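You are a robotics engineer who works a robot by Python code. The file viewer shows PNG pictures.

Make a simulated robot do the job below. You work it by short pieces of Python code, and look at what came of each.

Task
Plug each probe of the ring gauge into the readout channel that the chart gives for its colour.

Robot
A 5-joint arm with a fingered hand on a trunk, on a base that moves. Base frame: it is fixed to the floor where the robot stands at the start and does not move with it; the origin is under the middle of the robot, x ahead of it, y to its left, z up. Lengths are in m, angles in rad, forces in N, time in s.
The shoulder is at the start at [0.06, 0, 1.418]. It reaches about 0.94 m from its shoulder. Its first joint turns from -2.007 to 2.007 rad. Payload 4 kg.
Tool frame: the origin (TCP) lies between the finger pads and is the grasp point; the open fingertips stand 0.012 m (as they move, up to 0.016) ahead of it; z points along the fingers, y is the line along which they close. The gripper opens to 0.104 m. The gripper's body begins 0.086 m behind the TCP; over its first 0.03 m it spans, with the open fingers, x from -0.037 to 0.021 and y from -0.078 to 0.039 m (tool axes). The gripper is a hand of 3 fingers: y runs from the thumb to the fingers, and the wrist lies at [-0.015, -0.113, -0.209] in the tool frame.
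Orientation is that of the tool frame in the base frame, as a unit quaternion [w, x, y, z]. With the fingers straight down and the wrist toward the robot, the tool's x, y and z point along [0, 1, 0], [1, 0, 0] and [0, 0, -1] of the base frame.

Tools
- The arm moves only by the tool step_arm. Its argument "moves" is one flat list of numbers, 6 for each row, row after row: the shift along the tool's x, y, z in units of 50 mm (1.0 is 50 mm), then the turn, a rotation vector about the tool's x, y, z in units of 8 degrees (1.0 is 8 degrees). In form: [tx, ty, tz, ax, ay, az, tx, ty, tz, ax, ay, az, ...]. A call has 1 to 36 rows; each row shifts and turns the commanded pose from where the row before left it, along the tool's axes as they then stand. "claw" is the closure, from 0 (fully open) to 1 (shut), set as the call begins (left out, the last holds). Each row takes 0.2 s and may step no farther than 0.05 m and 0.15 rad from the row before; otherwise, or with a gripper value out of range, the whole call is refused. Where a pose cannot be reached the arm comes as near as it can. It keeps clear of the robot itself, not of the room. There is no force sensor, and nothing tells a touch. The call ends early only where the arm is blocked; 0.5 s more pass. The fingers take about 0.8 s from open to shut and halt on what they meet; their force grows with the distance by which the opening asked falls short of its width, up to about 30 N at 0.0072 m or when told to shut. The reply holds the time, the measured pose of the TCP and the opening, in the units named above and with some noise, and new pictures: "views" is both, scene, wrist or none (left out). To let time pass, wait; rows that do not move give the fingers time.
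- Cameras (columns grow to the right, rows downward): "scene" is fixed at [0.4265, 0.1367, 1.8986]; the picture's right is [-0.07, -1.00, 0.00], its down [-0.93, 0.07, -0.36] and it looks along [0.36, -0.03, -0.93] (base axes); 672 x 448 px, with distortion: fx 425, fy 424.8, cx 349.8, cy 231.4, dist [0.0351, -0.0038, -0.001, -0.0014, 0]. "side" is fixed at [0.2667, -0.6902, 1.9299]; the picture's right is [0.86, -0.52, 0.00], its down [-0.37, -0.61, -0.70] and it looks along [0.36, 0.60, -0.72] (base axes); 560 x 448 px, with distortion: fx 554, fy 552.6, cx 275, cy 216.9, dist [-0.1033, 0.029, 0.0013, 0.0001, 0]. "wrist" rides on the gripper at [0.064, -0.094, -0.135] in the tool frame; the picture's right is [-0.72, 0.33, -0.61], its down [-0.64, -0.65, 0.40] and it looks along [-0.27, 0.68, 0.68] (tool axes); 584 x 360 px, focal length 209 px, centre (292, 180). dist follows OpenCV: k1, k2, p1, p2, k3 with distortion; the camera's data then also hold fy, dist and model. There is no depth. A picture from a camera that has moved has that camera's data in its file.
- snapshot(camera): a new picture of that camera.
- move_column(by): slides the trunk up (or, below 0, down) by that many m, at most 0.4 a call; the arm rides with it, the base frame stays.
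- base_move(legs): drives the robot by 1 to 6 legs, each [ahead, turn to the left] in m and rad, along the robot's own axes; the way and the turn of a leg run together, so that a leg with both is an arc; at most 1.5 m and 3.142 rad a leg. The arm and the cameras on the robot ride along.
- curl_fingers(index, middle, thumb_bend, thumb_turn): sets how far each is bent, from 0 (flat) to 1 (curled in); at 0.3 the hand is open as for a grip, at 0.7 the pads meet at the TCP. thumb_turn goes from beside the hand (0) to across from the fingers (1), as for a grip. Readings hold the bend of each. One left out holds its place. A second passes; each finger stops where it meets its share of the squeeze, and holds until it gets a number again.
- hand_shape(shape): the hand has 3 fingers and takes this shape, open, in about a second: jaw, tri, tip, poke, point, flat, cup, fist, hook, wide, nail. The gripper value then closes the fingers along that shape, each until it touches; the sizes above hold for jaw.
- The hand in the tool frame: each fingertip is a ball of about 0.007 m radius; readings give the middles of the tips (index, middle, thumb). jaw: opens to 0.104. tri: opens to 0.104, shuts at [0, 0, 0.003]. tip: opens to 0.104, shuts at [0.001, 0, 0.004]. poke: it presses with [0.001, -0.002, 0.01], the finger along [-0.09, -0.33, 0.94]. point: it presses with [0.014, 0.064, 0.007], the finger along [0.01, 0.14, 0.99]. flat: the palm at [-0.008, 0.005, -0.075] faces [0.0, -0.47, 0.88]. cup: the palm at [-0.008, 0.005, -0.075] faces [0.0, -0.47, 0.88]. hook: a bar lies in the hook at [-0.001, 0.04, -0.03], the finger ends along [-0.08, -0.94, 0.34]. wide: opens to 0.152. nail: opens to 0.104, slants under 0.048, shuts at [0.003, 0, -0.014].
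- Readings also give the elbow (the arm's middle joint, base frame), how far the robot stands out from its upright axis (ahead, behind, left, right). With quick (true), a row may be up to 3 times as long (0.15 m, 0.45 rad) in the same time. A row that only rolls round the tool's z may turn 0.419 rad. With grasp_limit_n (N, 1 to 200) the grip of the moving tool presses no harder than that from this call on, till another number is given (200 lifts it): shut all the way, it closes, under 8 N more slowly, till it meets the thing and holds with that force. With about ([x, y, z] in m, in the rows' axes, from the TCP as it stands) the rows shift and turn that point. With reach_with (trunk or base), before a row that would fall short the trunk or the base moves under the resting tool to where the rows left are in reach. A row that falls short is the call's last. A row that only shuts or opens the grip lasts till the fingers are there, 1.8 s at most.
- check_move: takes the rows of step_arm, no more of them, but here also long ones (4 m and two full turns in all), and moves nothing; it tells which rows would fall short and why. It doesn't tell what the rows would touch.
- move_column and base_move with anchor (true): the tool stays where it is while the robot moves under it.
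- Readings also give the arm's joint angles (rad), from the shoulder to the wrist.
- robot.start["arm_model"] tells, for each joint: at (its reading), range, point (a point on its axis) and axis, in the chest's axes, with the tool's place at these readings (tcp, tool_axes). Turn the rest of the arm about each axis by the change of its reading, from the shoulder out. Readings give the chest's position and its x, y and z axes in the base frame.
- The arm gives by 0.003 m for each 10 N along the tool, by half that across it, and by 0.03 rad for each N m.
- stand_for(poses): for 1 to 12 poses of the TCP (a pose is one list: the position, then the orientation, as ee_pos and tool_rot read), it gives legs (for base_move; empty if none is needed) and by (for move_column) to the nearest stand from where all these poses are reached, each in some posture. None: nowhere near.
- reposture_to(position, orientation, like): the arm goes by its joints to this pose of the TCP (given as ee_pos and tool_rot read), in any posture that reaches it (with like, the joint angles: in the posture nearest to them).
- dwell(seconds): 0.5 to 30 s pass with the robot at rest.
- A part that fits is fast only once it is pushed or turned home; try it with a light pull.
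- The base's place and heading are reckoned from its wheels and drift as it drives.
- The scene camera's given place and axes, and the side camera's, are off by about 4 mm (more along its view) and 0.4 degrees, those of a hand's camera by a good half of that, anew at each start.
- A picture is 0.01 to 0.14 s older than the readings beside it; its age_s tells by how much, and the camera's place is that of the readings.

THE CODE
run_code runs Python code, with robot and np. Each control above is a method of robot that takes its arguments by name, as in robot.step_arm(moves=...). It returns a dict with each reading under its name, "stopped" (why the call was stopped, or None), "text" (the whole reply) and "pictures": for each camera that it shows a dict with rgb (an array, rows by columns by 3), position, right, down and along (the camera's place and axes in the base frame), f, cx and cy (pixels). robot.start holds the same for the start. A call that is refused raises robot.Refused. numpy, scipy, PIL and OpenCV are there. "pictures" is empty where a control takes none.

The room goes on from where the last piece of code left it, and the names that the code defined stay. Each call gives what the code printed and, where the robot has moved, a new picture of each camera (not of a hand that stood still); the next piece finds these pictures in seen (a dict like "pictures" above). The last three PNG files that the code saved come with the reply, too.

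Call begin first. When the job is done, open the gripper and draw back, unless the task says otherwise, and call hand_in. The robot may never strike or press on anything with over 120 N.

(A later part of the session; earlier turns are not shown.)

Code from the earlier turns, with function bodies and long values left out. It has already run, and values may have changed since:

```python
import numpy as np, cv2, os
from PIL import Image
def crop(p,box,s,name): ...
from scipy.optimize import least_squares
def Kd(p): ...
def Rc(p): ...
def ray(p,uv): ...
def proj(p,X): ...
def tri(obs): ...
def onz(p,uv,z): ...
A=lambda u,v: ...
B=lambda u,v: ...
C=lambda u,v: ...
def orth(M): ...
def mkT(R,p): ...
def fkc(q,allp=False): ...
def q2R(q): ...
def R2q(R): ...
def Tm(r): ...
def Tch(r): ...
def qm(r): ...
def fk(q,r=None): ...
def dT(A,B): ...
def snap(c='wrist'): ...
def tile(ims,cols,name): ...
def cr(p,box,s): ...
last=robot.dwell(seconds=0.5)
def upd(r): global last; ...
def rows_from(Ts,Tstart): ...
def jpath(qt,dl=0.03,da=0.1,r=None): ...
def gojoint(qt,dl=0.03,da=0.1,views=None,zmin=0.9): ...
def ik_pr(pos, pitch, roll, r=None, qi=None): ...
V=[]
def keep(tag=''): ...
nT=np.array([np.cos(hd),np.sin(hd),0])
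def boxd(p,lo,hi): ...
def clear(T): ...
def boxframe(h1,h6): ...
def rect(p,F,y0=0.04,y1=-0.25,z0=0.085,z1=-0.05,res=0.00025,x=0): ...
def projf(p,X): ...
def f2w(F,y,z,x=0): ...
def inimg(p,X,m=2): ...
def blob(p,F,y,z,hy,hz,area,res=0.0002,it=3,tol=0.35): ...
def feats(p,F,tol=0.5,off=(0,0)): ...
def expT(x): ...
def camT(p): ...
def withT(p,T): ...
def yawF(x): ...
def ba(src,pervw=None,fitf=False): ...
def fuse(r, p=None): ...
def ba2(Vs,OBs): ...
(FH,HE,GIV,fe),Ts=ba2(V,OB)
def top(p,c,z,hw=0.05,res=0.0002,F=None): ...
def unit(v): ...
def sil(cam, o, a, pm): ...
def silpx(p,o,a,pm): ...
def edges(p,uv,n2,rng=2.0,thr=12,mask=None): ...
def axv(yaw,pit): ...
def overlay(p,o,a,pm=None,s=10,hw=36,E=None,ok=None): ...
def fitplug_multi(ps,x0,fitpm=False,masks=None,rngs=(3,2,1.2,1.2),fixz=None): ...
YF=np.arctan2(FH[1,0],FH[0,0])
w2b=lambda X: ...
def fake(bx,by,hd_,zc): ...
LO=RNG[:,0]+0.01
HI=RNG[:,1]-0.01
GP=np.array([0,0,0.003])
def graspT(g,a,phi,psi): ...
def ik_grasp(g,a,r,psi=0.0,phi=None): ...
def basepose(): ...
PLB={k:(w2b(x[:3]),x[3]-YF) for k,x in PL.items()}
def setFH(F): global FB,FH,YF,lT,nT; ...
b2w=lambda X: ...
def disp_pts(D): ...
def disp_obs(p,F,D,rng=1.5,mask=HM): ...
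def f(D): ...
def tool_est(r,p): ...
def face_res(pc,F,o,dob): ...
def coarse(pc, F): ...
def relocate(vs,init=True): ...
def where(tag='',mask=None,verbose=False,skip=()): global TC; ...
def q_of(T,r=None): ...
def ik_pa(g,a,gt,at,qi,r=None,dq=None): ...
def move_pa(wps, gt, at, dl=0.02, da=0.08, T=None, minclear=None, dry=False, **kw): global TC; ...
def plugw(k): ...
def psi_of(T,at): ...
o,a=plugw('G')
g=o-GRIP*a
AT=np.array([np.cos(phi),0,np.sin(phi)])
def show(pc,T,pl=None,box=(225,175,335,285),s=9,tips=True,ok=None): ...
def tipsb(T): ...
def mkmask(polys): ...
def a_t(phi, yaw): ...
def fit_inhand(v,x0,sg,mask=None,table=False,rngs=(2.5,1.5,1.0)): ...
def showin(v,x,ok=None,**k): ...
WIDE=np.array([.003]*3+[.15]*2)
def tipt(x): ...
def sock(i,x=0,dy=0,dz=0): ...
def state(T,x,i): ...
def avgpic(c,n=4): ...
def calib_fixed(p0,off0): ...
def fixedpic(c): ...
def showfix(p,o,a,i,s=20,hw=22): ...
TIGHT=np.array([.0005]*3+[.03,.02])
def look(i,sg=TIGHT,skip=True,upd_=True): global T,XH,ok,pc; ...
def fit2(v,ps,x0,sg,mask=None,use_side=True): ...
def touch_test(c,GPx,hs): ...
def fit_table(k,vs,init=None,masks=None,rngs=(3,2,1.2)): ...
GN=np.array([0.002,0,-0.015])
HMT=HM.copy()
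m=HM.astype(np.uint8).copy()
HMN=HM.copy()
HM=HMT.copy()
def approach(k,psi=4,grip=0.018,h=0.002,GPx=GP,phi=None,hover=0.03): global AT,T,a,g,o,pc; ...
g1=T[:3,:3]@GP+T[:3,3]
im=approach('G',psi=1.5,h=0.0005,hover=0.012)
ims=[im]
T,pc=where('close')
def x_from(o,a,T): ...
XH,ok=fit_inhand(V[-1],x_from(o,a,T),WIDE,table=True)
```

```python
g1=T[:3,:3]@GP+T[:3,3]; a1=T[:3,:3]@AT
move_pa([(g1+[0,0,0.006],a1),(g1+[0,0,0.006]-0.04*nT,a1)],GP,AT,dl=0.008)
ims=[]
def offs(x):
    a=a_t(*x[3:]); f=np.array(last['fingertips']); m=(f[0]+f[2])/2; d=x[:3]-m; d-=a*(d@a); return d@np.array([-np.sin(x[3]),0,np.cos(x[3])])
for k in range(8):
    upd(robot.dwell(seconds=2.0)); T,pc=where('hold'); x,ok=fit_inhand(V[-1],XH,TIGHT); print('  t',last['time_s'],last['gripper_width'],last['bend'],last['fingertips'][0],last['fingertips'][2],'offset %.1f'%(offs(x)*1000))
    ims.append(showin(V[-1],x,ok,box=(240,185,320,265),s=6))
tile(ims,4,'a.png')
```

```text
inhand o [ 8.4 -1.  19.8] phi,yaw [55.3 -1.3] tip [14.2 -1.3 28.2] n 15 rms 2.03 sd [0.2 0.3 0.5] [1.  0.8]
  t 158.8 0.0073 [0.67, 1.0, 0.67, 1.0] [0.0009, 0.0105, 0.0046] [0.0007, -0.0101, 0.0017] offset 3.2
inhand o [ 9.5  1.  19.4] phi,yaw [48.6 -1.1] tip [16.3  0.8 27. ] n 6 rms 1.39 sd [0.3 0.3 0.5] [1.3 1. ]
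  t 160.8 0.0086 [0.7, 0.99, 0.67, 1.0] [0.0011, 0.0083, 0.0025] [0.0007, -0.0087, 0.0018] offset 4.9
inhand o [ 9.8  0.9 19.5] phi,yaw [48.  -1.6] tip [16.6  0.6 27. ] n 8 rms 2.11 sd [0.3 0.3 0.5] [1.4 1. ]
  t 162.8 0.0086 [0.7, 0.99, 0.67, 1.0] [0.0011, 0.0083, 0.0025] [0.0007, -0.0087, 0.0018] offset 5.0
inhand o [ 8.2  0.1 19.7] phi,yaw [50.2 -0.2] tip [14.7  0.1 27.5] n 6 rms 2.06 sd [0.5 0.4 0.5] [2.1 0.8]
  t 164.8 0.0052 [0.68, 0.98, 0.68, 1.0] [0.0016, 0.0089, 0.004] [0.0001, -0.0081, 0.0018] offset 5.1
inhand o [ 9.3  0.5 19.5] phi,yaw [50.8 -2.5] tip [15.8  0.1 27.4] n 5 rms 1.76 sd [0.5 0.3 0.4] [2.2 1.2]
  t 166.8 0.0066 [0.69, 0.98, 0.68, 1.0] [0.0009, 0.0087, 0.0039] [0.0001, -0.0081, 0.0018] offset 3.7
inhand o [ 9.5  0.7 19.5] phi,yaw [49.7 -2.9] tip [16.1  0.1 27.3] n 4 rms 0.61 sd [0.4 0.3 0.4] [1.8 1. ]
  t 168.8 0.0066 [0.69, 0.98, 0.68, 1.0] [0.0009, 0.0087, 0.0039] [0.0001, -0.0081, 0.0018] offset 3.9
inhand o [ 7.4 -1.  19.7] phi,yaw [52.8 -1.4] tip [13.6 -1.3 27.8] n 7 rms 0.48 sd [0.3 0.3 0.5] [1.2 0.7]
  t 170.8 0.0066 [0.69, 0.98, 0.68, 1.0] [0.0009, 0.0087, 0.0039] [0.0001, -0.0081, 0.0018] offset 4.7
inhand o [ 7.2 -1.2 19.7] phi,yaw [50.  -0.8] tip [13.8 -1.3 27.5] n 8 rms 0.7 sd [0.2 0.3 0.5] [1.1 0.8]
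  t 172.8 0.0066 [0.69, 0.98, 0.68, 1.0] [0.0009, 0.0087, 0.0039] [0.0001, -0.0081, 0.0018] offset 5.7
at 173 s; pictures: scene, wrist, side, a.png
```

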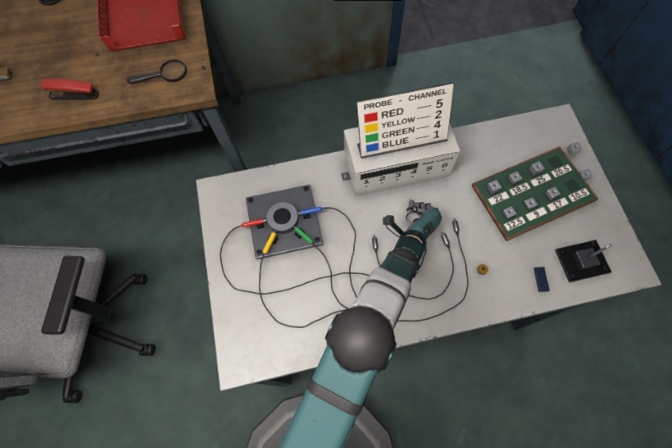

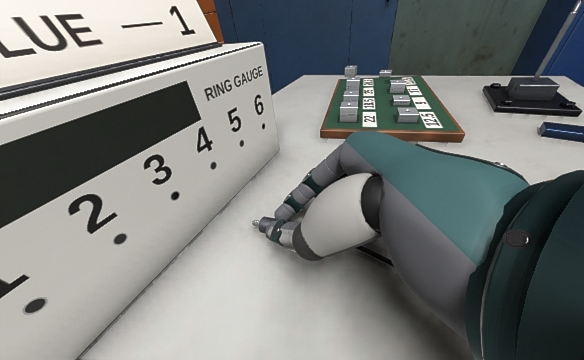

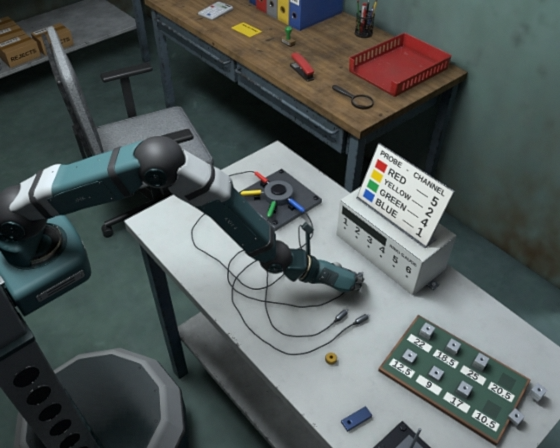

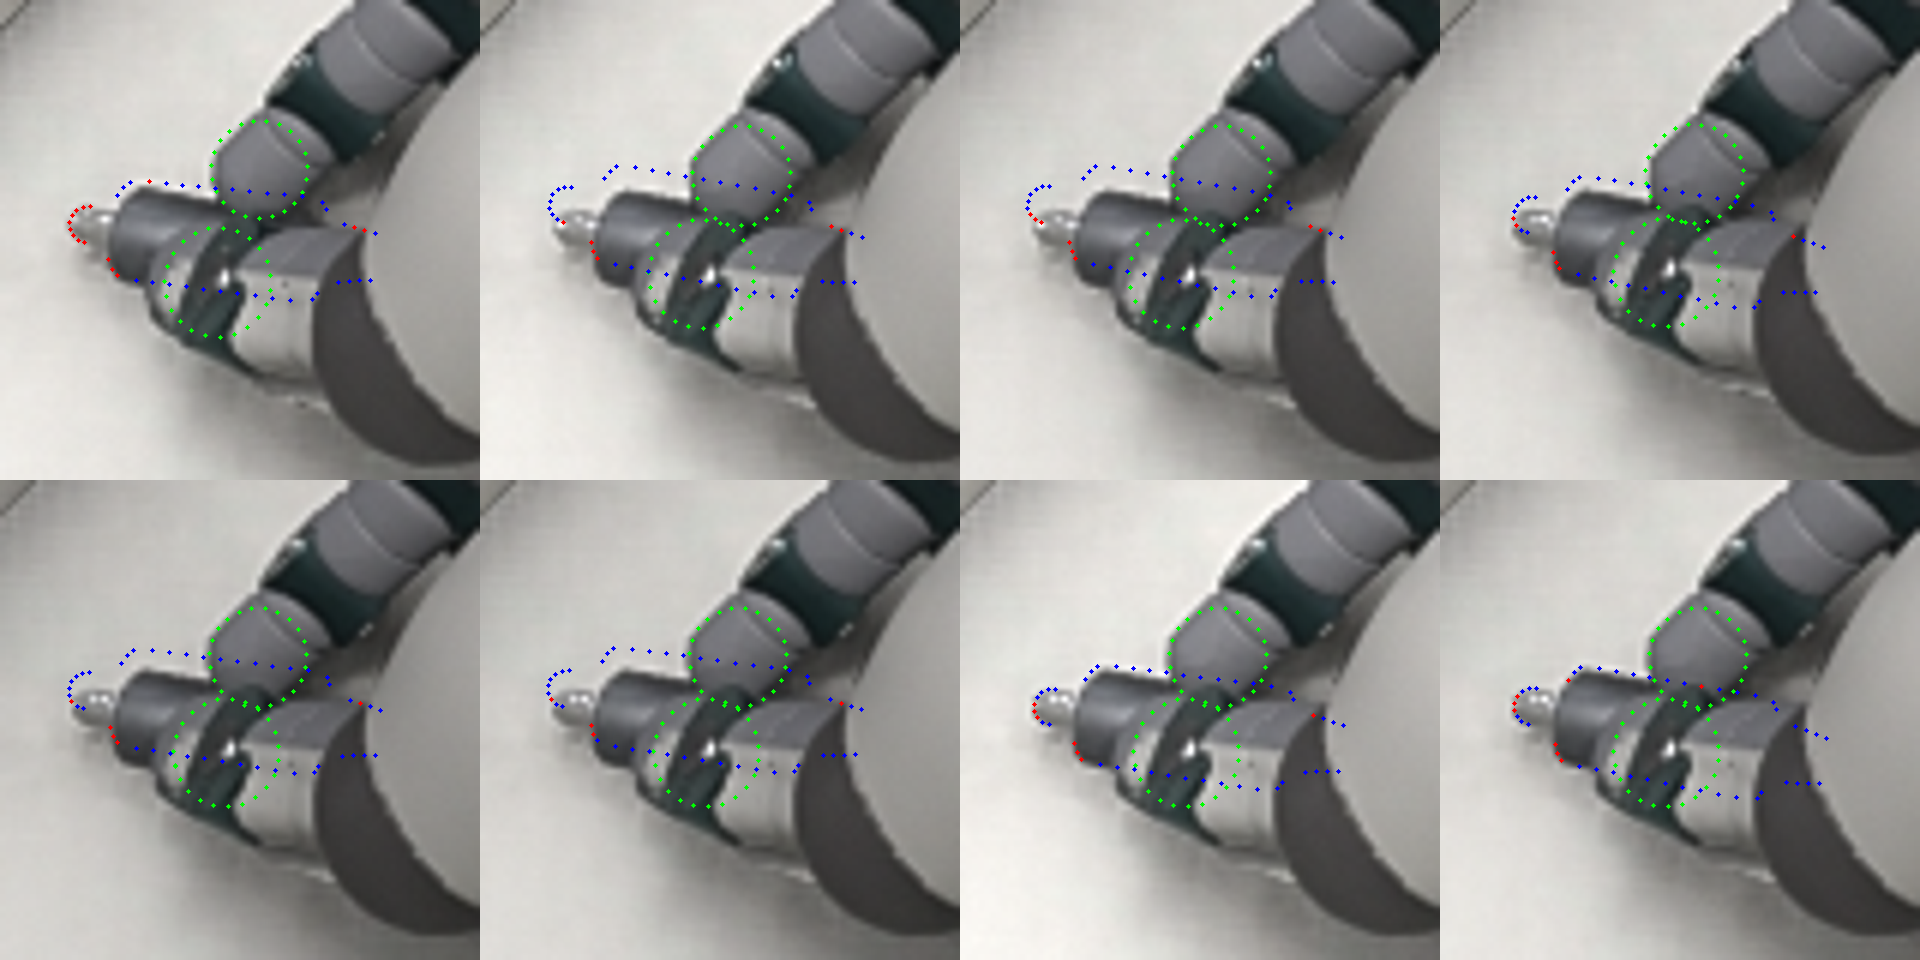

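```python
r=upd(robot.step_arm(moves=[0]*12,claw=0.7,grasp_limit_n=200)); upd(robot.dwell(seconds=0.5))
T,pc=where('open')
Image.fromarray(top(pc,b2w([-0.06,-0.11,0]),FH[2,3]-0.0435,0.05,0.0002)).save('b.png')
im=fit_table('G',V[-1:],init=(np.array([-0.052,-0.112,-0.0435]),np.radians(8)),rngs=(4,3,2,1.2))
Image.fromarray(im).save('a.png')
```

```text
G [ -51.4 -111.8  -43.5] 9.6 err 0.1 40
at 175 s; pictures: scene, wrist, side, b.png, a.png
```

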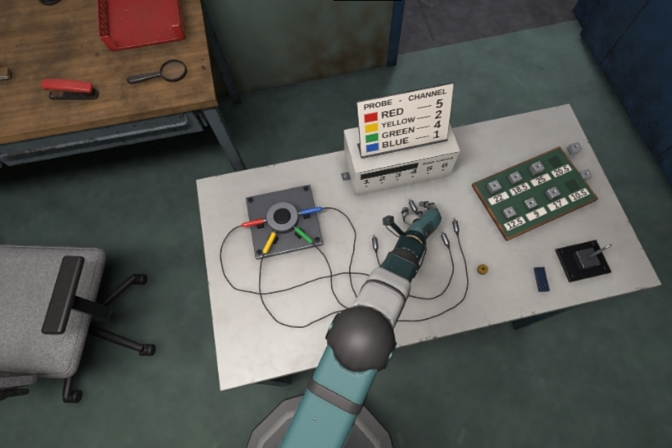

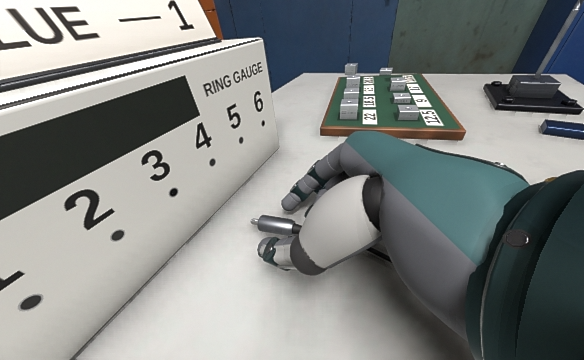

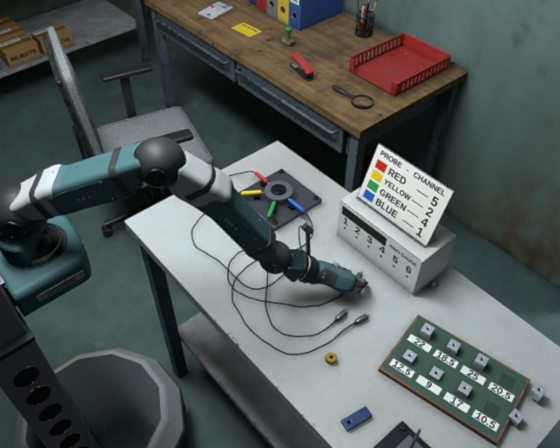

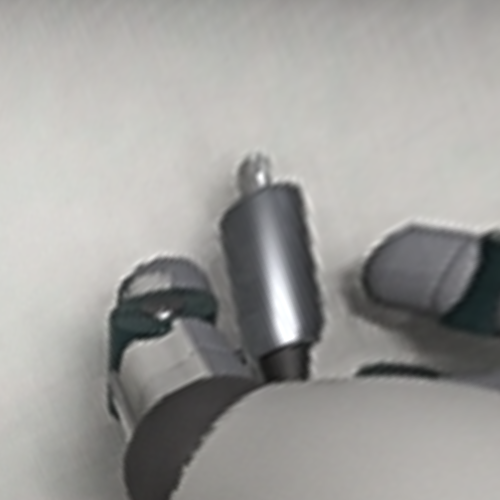

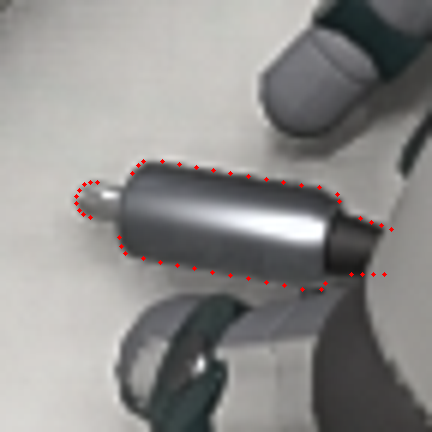

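```python
def ik_nat(g,phi,GPx,qi,psi=0.0,dq=None,r=None):
    def f(x):
        a=axv(x[5],0); Tt=graspT(np.zeros(3),a,phi,psi); Tt[:3,3]=g-Tt[:3,:3]@GPx
        Tq=fk(x[:5],r); Tq=Tq if dq is None else Tq@dq
        d=dT(Tt,Tq); return np.r_[d[:3],0.3*d[3:]]
    T_=fk(qi,r); y0=np.arctan2(T_[1,1],T_[0,1])+np.pi/2
    s=least_squares(f,np.r_[np.clip(qi,LO+1e-4,HI-1e-4),y0],bounds=(np.r_[LO,-9],np.r_[HI,9])); return s.x[:5],s.x[5],np.abs(s.fun).max()
def run_T(Ts,**kw):
    for i in range(0,len(Ts)-1,36):
        r=upd(robot.step_arm(moves=rows_from(Ts[i+1:i+37],Ts[i]),**kw))
        if r['stopped']: print(r['text']); break
    return r
def sweep(g0,g1,ph0,ph1,GPx=GP,n=14,dry=False):
    global TC
    q=q_of(TC); dq=np.linalg.inv(fk(q))@TC; Ts=[fk(q)]
    for k in range(1,n+1):
        q,yw,e=ik_nat(g0+(g1-g0)*k/n,ph0+(ph1-ph0)*k/n,GPx,q,dq=dq); assert e<3e-4,(e,q); Ts.append(fk(q))
    c=np.array([clear(t) for t in Ts]).min(0); print('end yaw',np.degrees(yw-YF).round(1),'q',q,'clear',c)
    if dry: return
    assert c[0]>0.005 and c[1]>0.02
    run_T(Ts); TC=Ts[-1]@dq; return yw
g1=T[:3,:3]@GP+T[:3,3]; move_pa([(g1+[0,0,0.003],T[:3,:3]@AT)],GP,AT)
im=approach('G',psi=0,grip=0.015,h=0.004,hover=0.012); ims=[im]
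ph0=np.arctan2(AT[2],AT[0]); gg=g+[0,0,0.004]
sweep(gg,gg,ph0,np.radians(8),dry=True)
r=upd(robot.step_arm(moves=[0]*6,claw=1.0,grasp_limit_n=3)); print(last['time_s'],last['gripper_width'],last['bend'],last['fingertips'])
T,pc=where('close'); ims.append(show(pc,T,(o,a)))
yw=sweep(gg,gg,ph0,np.radians(8)); upd(robot.dwell(seconds=0.5)); print(last['time_s'],last['gripper_width'],last['bend'],last['fingertips'])
T,pc=where('swept'); a=axv(yw,0); ims.append(show(pc,T,(g+0.015*a,a)))
tile([cv2.resize(i,None,fx=.66,fy=.66,interpolation=cv2.INTER_AREA) for i in ims],3,'a.png')
```

```text
phi 40.8
psi -0.0 tips rel grip [[4.9, -21.2, 2.9], [-4.2, 23.9, 3.4]] [[-0.0003, 0.0227, 0.0042], [-0.0093, -0.004, -0.0467], [-0.0009, -0.0233, 0.0029]]
end yaw 41.3 q [0.6812 1.0952 1.1453 0.2425 0.2294] clear [0.031 0.08  0.002]
180.6 0.0088 [0.66, 0.95, 0.66, 1.0] [[0.0013, 0.0105, 0.004], [-0.0091, -0.0039, -0.0508], [0.0008, -0.013, 0.0024]]
end yaw 41.3 q [0.6813 1.0952 1.1452 0.2426 0.2295] clear [0.031 0.08  0.002]
184.4 0.0076 [0.66, 0.97, 0.67, 1.0] [[0.0011, 0.0124, 0.0033], [-0.008, -0.0038, -0.0529], [-0.0002, -0.012, 0.0027]]
at 184 s; pictures: scene, wrist, side, a.png
```

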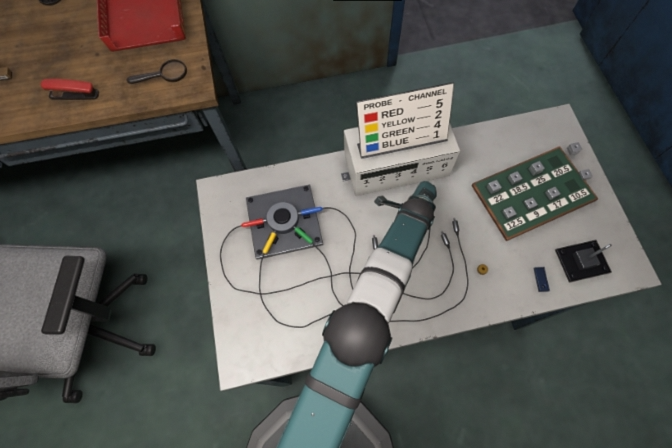

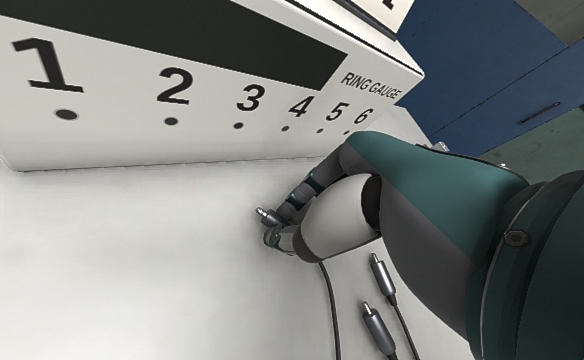

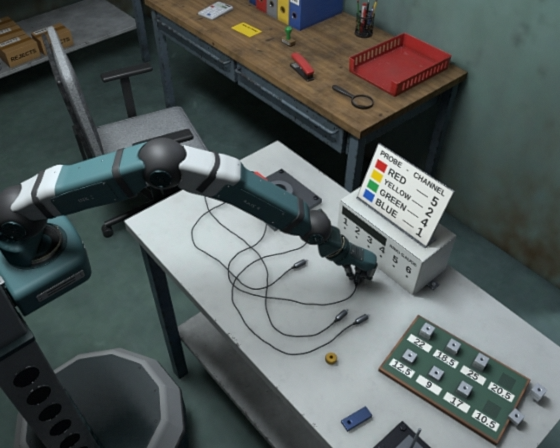

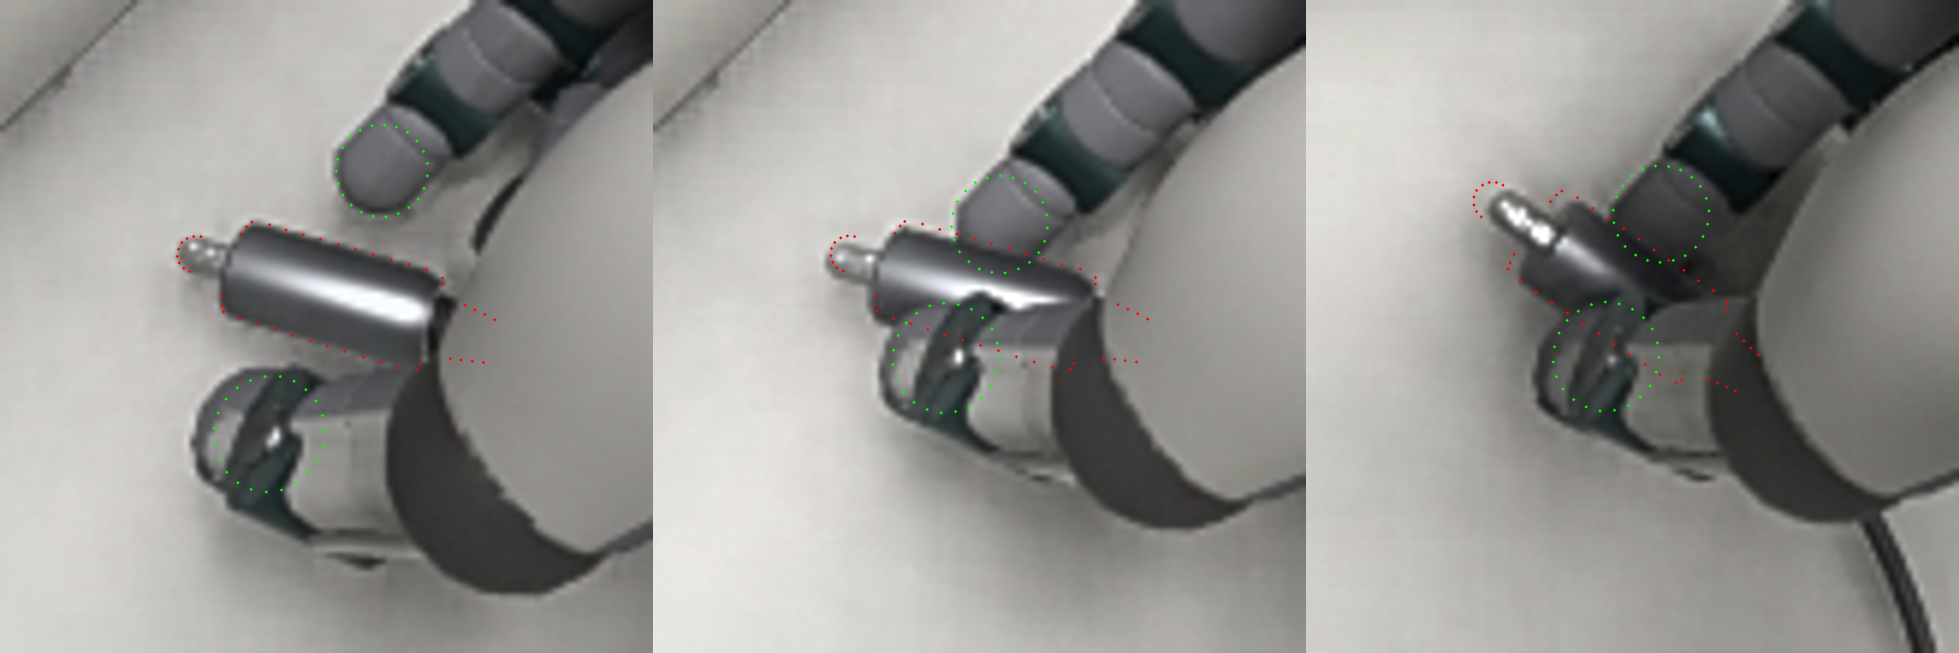

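```python
r=upd(robot.step_arm(moves=[0]*12,claw=0.7,grasp_limit_n=200)); upd(robot.dwell(seconds=0.5))
T,pc=where('open'); AT=a_t(np.radians(8),0)
v1=V[-1]
g1=T[:3,:3]@GP+T[:3,3]; move_pa([(g1+[0,0,0.015],T[:3,:3]@AT)],GP,AT); upd(robot.dwell(seconds=0.5)); T,pc=where('open')
im=fit_table('G',[V[-1],v1],init=(w2b(g+0.013*a),yw-YF),rngs=(4,3,2,1.2))
r=upd(robot.hand_shape(shape='nail')); r=upd(robot.step_arm(moves=[0]*6,claw=0.76)); upd(robot.dwell(seconds=0.5)); print(last['gripper_width'],last['bend'],last['fingertips'])
HM=HMN.copy(); T,pc=where('nail')
o,a=plugw('G'); tile([im,show(pc,T,(o,a),s=6)],2,'a.png')
```

```text
G [ -54.4 -107.6  -43.5] 25.7 err 0.1 65
0.0252 [0.71, 0.93, 0.5, 1.0] [[0.0023, 0.0202, -0.0147], [-0.0094, -0.0033, -0.0471], [0.0025, -0.0198, -0.0148]]
at 191 s; pictures: scene, wrist, side, a.png
```

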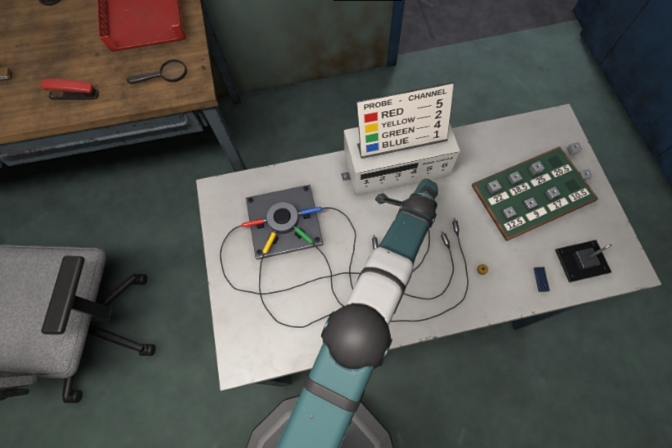

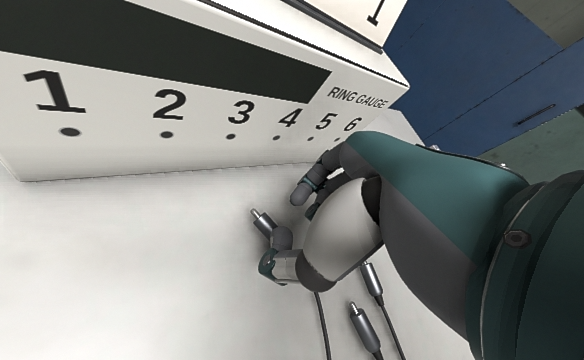

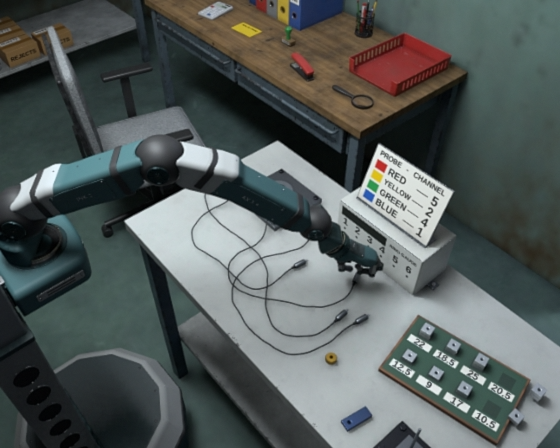

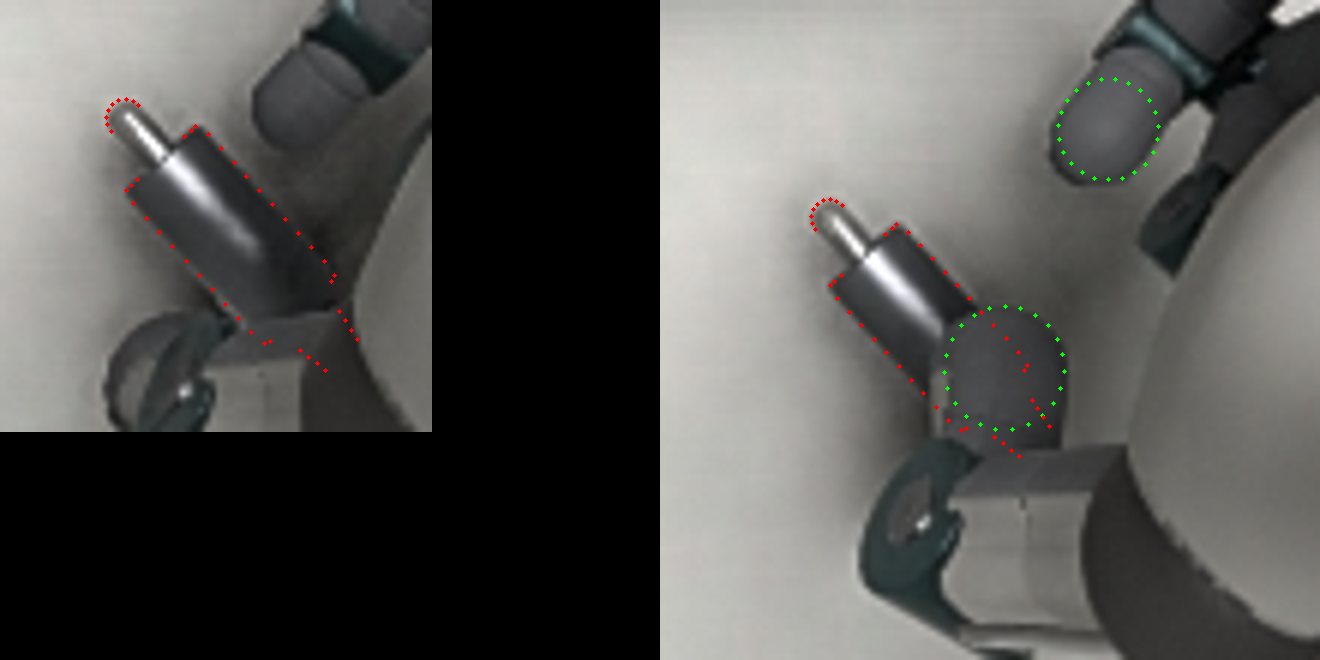

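```python
GN=np.array([0.0025,0,-0.0148])
im=approach('G',psi=0,grip=0.017,h=0.001,GPx=GN,hover=0.02); ims=[im]
print(last['bend'],clear(T))
Image.fromarray(im).save('a.png')
```

```text
phi 20.7
psi 0.5 tips rel grip [[8.7, -18.3, 1.8], [-10.4, 18.5, 4.2]] [[0.0023, 0.0202, -0.0147], [-0.0094, -0.0033, -0.0471], [0.0019, -0.0213, -0.017]]
[0.71, 0.93, 0.5, 1.0] (np.float64(0.046), np.float64(0.102), np.float64(-0.018))
at 195 s; pictures: scene, wrist, side, a.png
```

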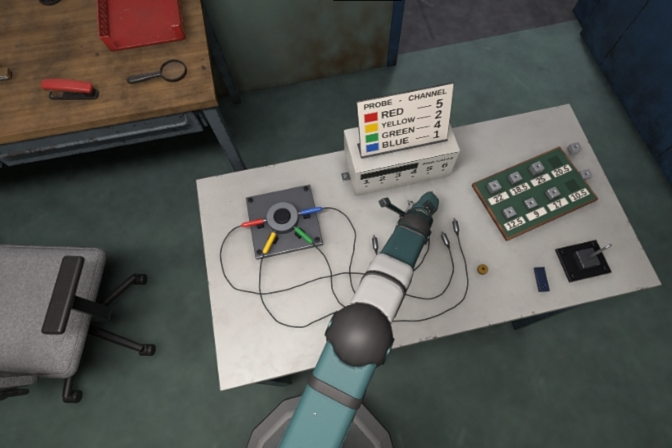

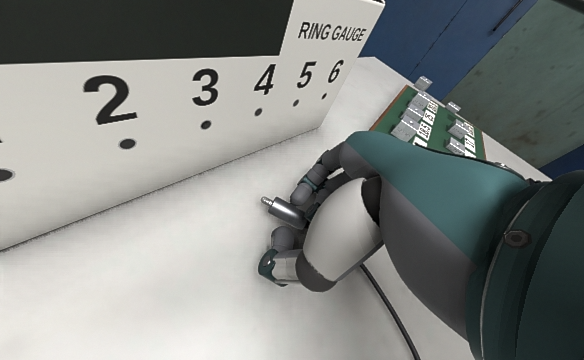

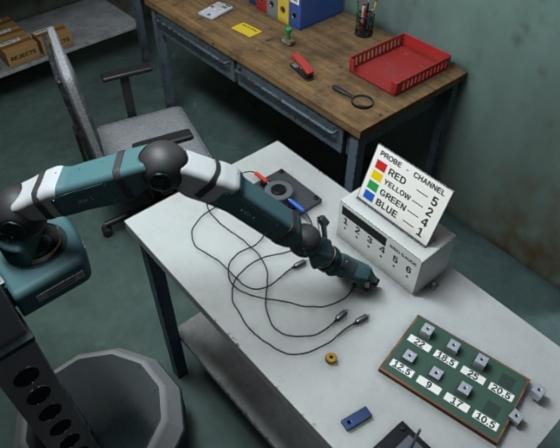

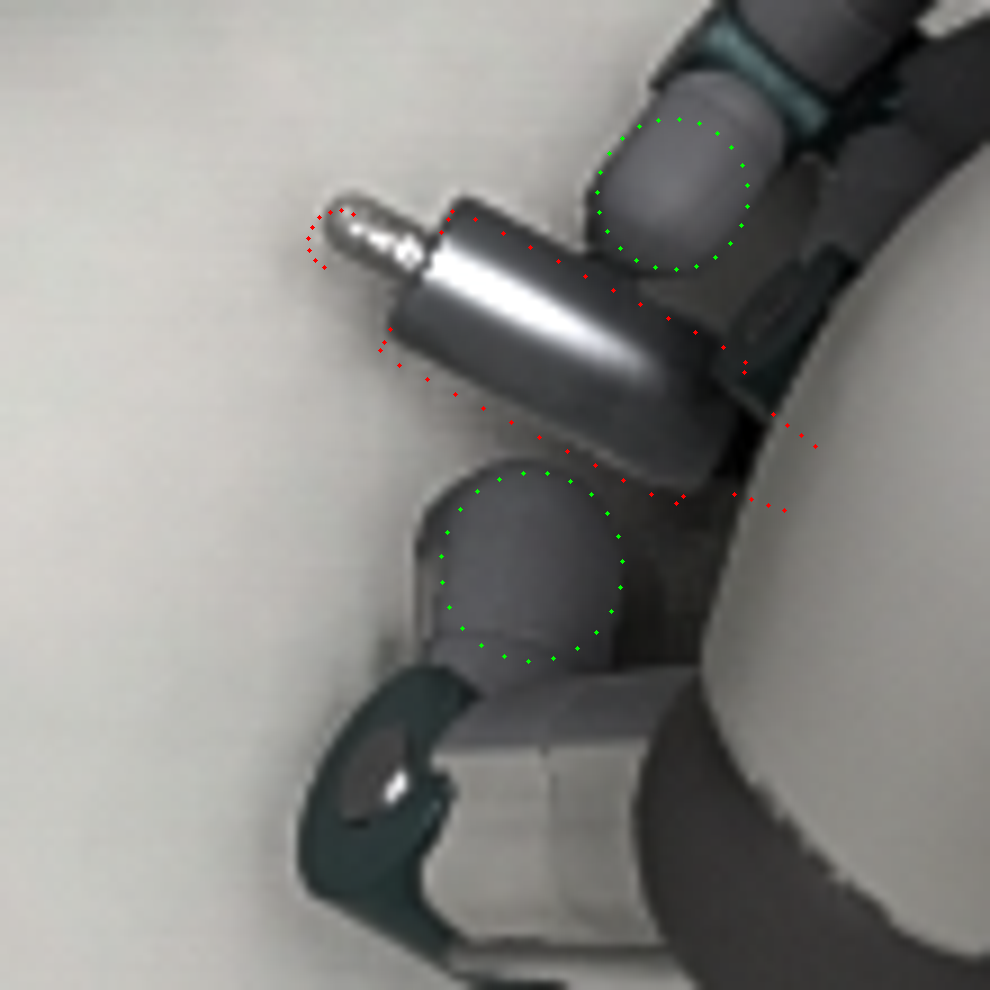

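```python
T,pc=where('pre',verbose=True); fit_table('G',V[-1:],rngs=(3,2,1.2)); o,a=plugw('G')
r=upd(robot.step_arm(moves=[0]*6,claw=1.0,grasp_limit_n=5)); upd(robot.dwell(seconds=0.5)); print(last['time_s'],last['gripper_width'],last['bend'],last['fingertips'])
T,pc=where('close'); print('tips rel grip',((tipsb(T)-w2b(g))*1000).round(1).tolist())
x0=x_from(o,a,T); ims=[showin(V[-1],x0,box=(245,175,335,265),s=7)]; vclose=V[-1]
g1=T[:3,:3]@GN+T[:3,3]; a1=T[:3,:3]@AT
move_pa([(g1+[0,0,0.008],a1)],GN,AT,dl=0.008)
for k in range(5):
    upd(robot.dwell(seconds=0.5 if k==0 else 3.0)); T,pc=where('hold'); print('  t',last['time_s'],last['gripper_width'],last['bend'],last['fingertips'][0],last['fingertips'][2])
    ims.append(showin(V[-1],x0,box=(245,175,335,265),s=7))
tile(ims,3,'a.png')
```

```text
where n 10 13 rms 0.89 corr [ 0.0005 -0.0002 -0.0001  0.0016  0.0008  0.0005]
G [ -53.5 -109.4  -43.5] 24.8 err 0.07 33
196.6 0.0105 [0.75, 0.94, 0.5, 1.0] [[0.0042, 0.0102, -0.0141], [-0.0094, -0.0041, -0.0492], [0.004, -0.0141, -0.0161]]
tips rel grip [[6.6, -8.5, 1.7], [-4.7, 13.0, 3.9]]
  t 198.1 0.0097 [0.74, 0.98, 0.5, 1.0] [0.003, 0.0096, -0.0138] [0.0033, -0.0152, -0.0164]
  t 201.1 0.0097 [0.74, 0.98, 0.5, 1.0] [0.003, 0.0096, -0.0138] [0.0033, -0.0152, -0.0164]
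  t 204.1 0.0097 [0.74, 0.98, 0.5, 1.0] [0.003, 0.0096, -0.0138] [0.0033, -0.0152, -0.0164]
  t 207.1 0.0097 [0.74, 0.98, 0.5, 1.0] [0.003, 0.0096, -0.0138] [0.0033, -0.0152, -0.0164]
  t 210.1 0.0097 [0.74, 0.98, 0.5, 1.0] [0.003, 0.0096, -0.0138] [0.0033, -0.0152, -0.0164]
at 210 s; pictures: scene, wrist, side, a.png
```

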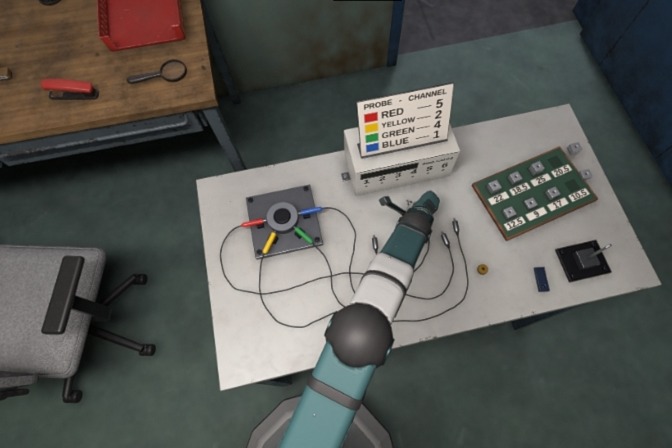

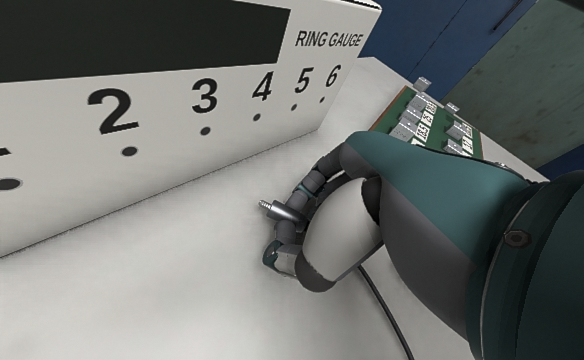

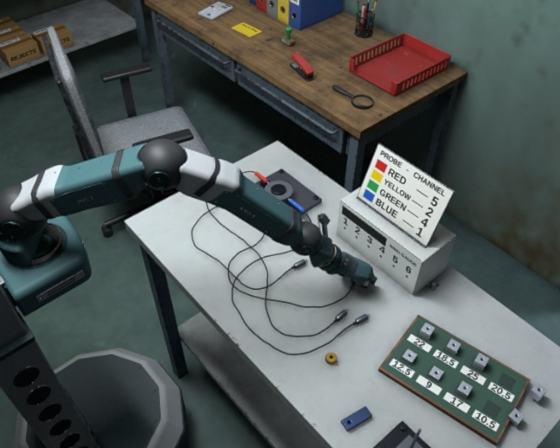

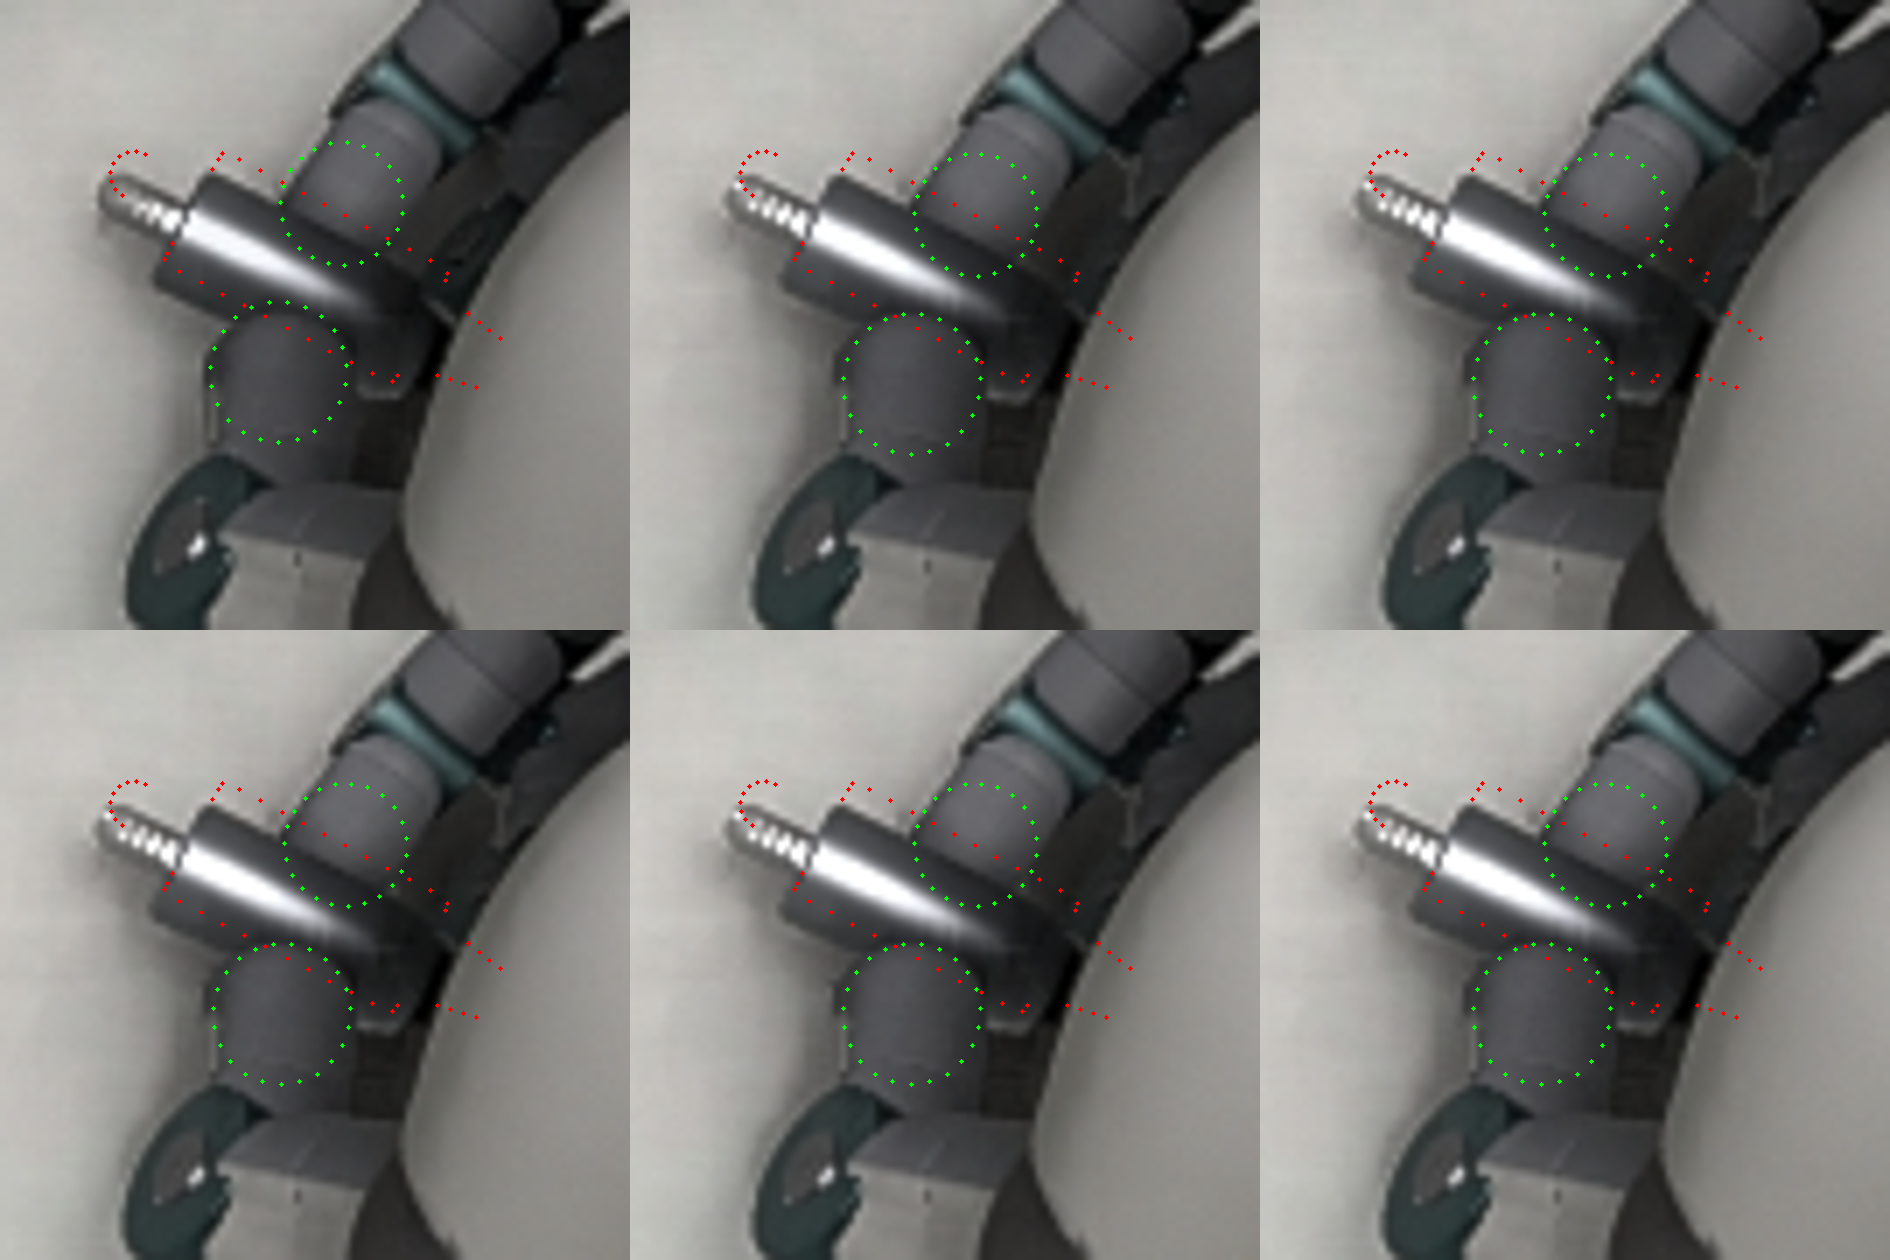

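```python
def mkmask2(polys,org=(245,175),s=7):
    m=HMN.astype(np.uint8).copy(); m[175:265,245:305]=0
    for pl in polys: cv2.fillPoly(m,[np.round((np.array(pl)/s+org-.5)*16).astype(np.int32)],1,shift=4)
    return m>0
HMC=mkmask2([[(270,215),(325,110),(400,0),(630,0),(630,630),(110,630),(120,520),(195,450),(195,350),(235,300),(300,290),(350,270)]])
x0=x_from(o,a,vclose['T']); x0[1]-=0.003
xt,ok=fit_inhand(vclose,x0,WIDE,table=True,rngs=(4,2.5,1.5,1)); ims=[showin(vclose,xt,ok,box=(245,175,335,265),s=7)]
x,ok=fit_inhand(V[-1],xt,TIGHT); ims.append(showin(V[-1],x,ok,box=(245,175,335,265),s=7))
r=upd(robot.step_arm(moves=[0]*6,claw=1.0,grasp_limit_n=20))
for k in range(4):
    upd(robot.dwell(seconds=0.5 if k==0 else 3.0)); T,pc=where('hold',mask=HMC); print('  t',last['time_s'],last['gripper_width'],last['bend'],last['fingertips'][0],last['fingertips'][2])
    x,ok=fit_inhand(V[-1],xt,TIGHT*2); ims.append(showin(V[-1],x,ok,box=(245,175,335,265),s=7))
tile(ims,3,'a.png')
```

```text
inhand o [17.5 -1.4 -7. ] phi,yaw [23.2  1.3] tip [26.9 -1.2 -3. ] n 21 rms 0.62 sd [0.1 0.1 0.2] [1.1 0.8]
inhand o [17.6 -1.7 -6.8] phi,yaw [23.9  2.4] tip [26.9 -1.2 -2.7] n 20 rms 0.64 sd [0.1 0.3 0.4] [0.9 0.7]
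  t 211.2 0.0076 [0.75, 1.0, 0.5, 1.0] [0.003, 0.0096, -0.0138] [0.0033, -0.0148, -0.0156]
inhand o [18.  -1.5 -6.9] phi,yaw [23.6  2.6] tip [27.3 -1.  -2.8] n 20 rms 0.76 sd [0.2 0.5 0.7] [1.1 0.8]
  t 214.2 0.0076 [0.75, 1.0, 0.5, 1.0] [0.003, 0.0096, -0.0138] [0.0033, -0.0148, -0.0156]
inhand o [18.  -1.5 -6.9] phi,yaw [23.6  3. ] tip [27.3 -0.9 -2.8] n 20 rms 0.66 sd [0.2 0.5 0.7] [1.1 0.7]
  t 217.2 0.0076 [0.75, 1.0, 0.5, 1.0] [0.003, 0.0096, -0.0138] [0.0033, -0.0148, -0.0156]
inhand o [18.  -1.4 -6.8] phi,yaw [23.9  3.1] tip [27.3 -0.8 -2.7] n 20 rms 0.74 sd [0.2 0.5 0.7] [1.1 0.8]
  t 220.2 0.0076 [0.75, 1.0, 0.5, 1.0] [0.003, 0.0096, -0.0138] [0.0033, -0.0148, -0.0156]
inhand o [18.  -1.5 -7. ] phi,yaw [23.6  2.7] tip [27.4 -1.  -2.9] n 20 rms 0.66 sd [0.2 0.5 0.7] [1.1 0.8]
at 220 s; pictures: scene, wrist, side, a.png
```

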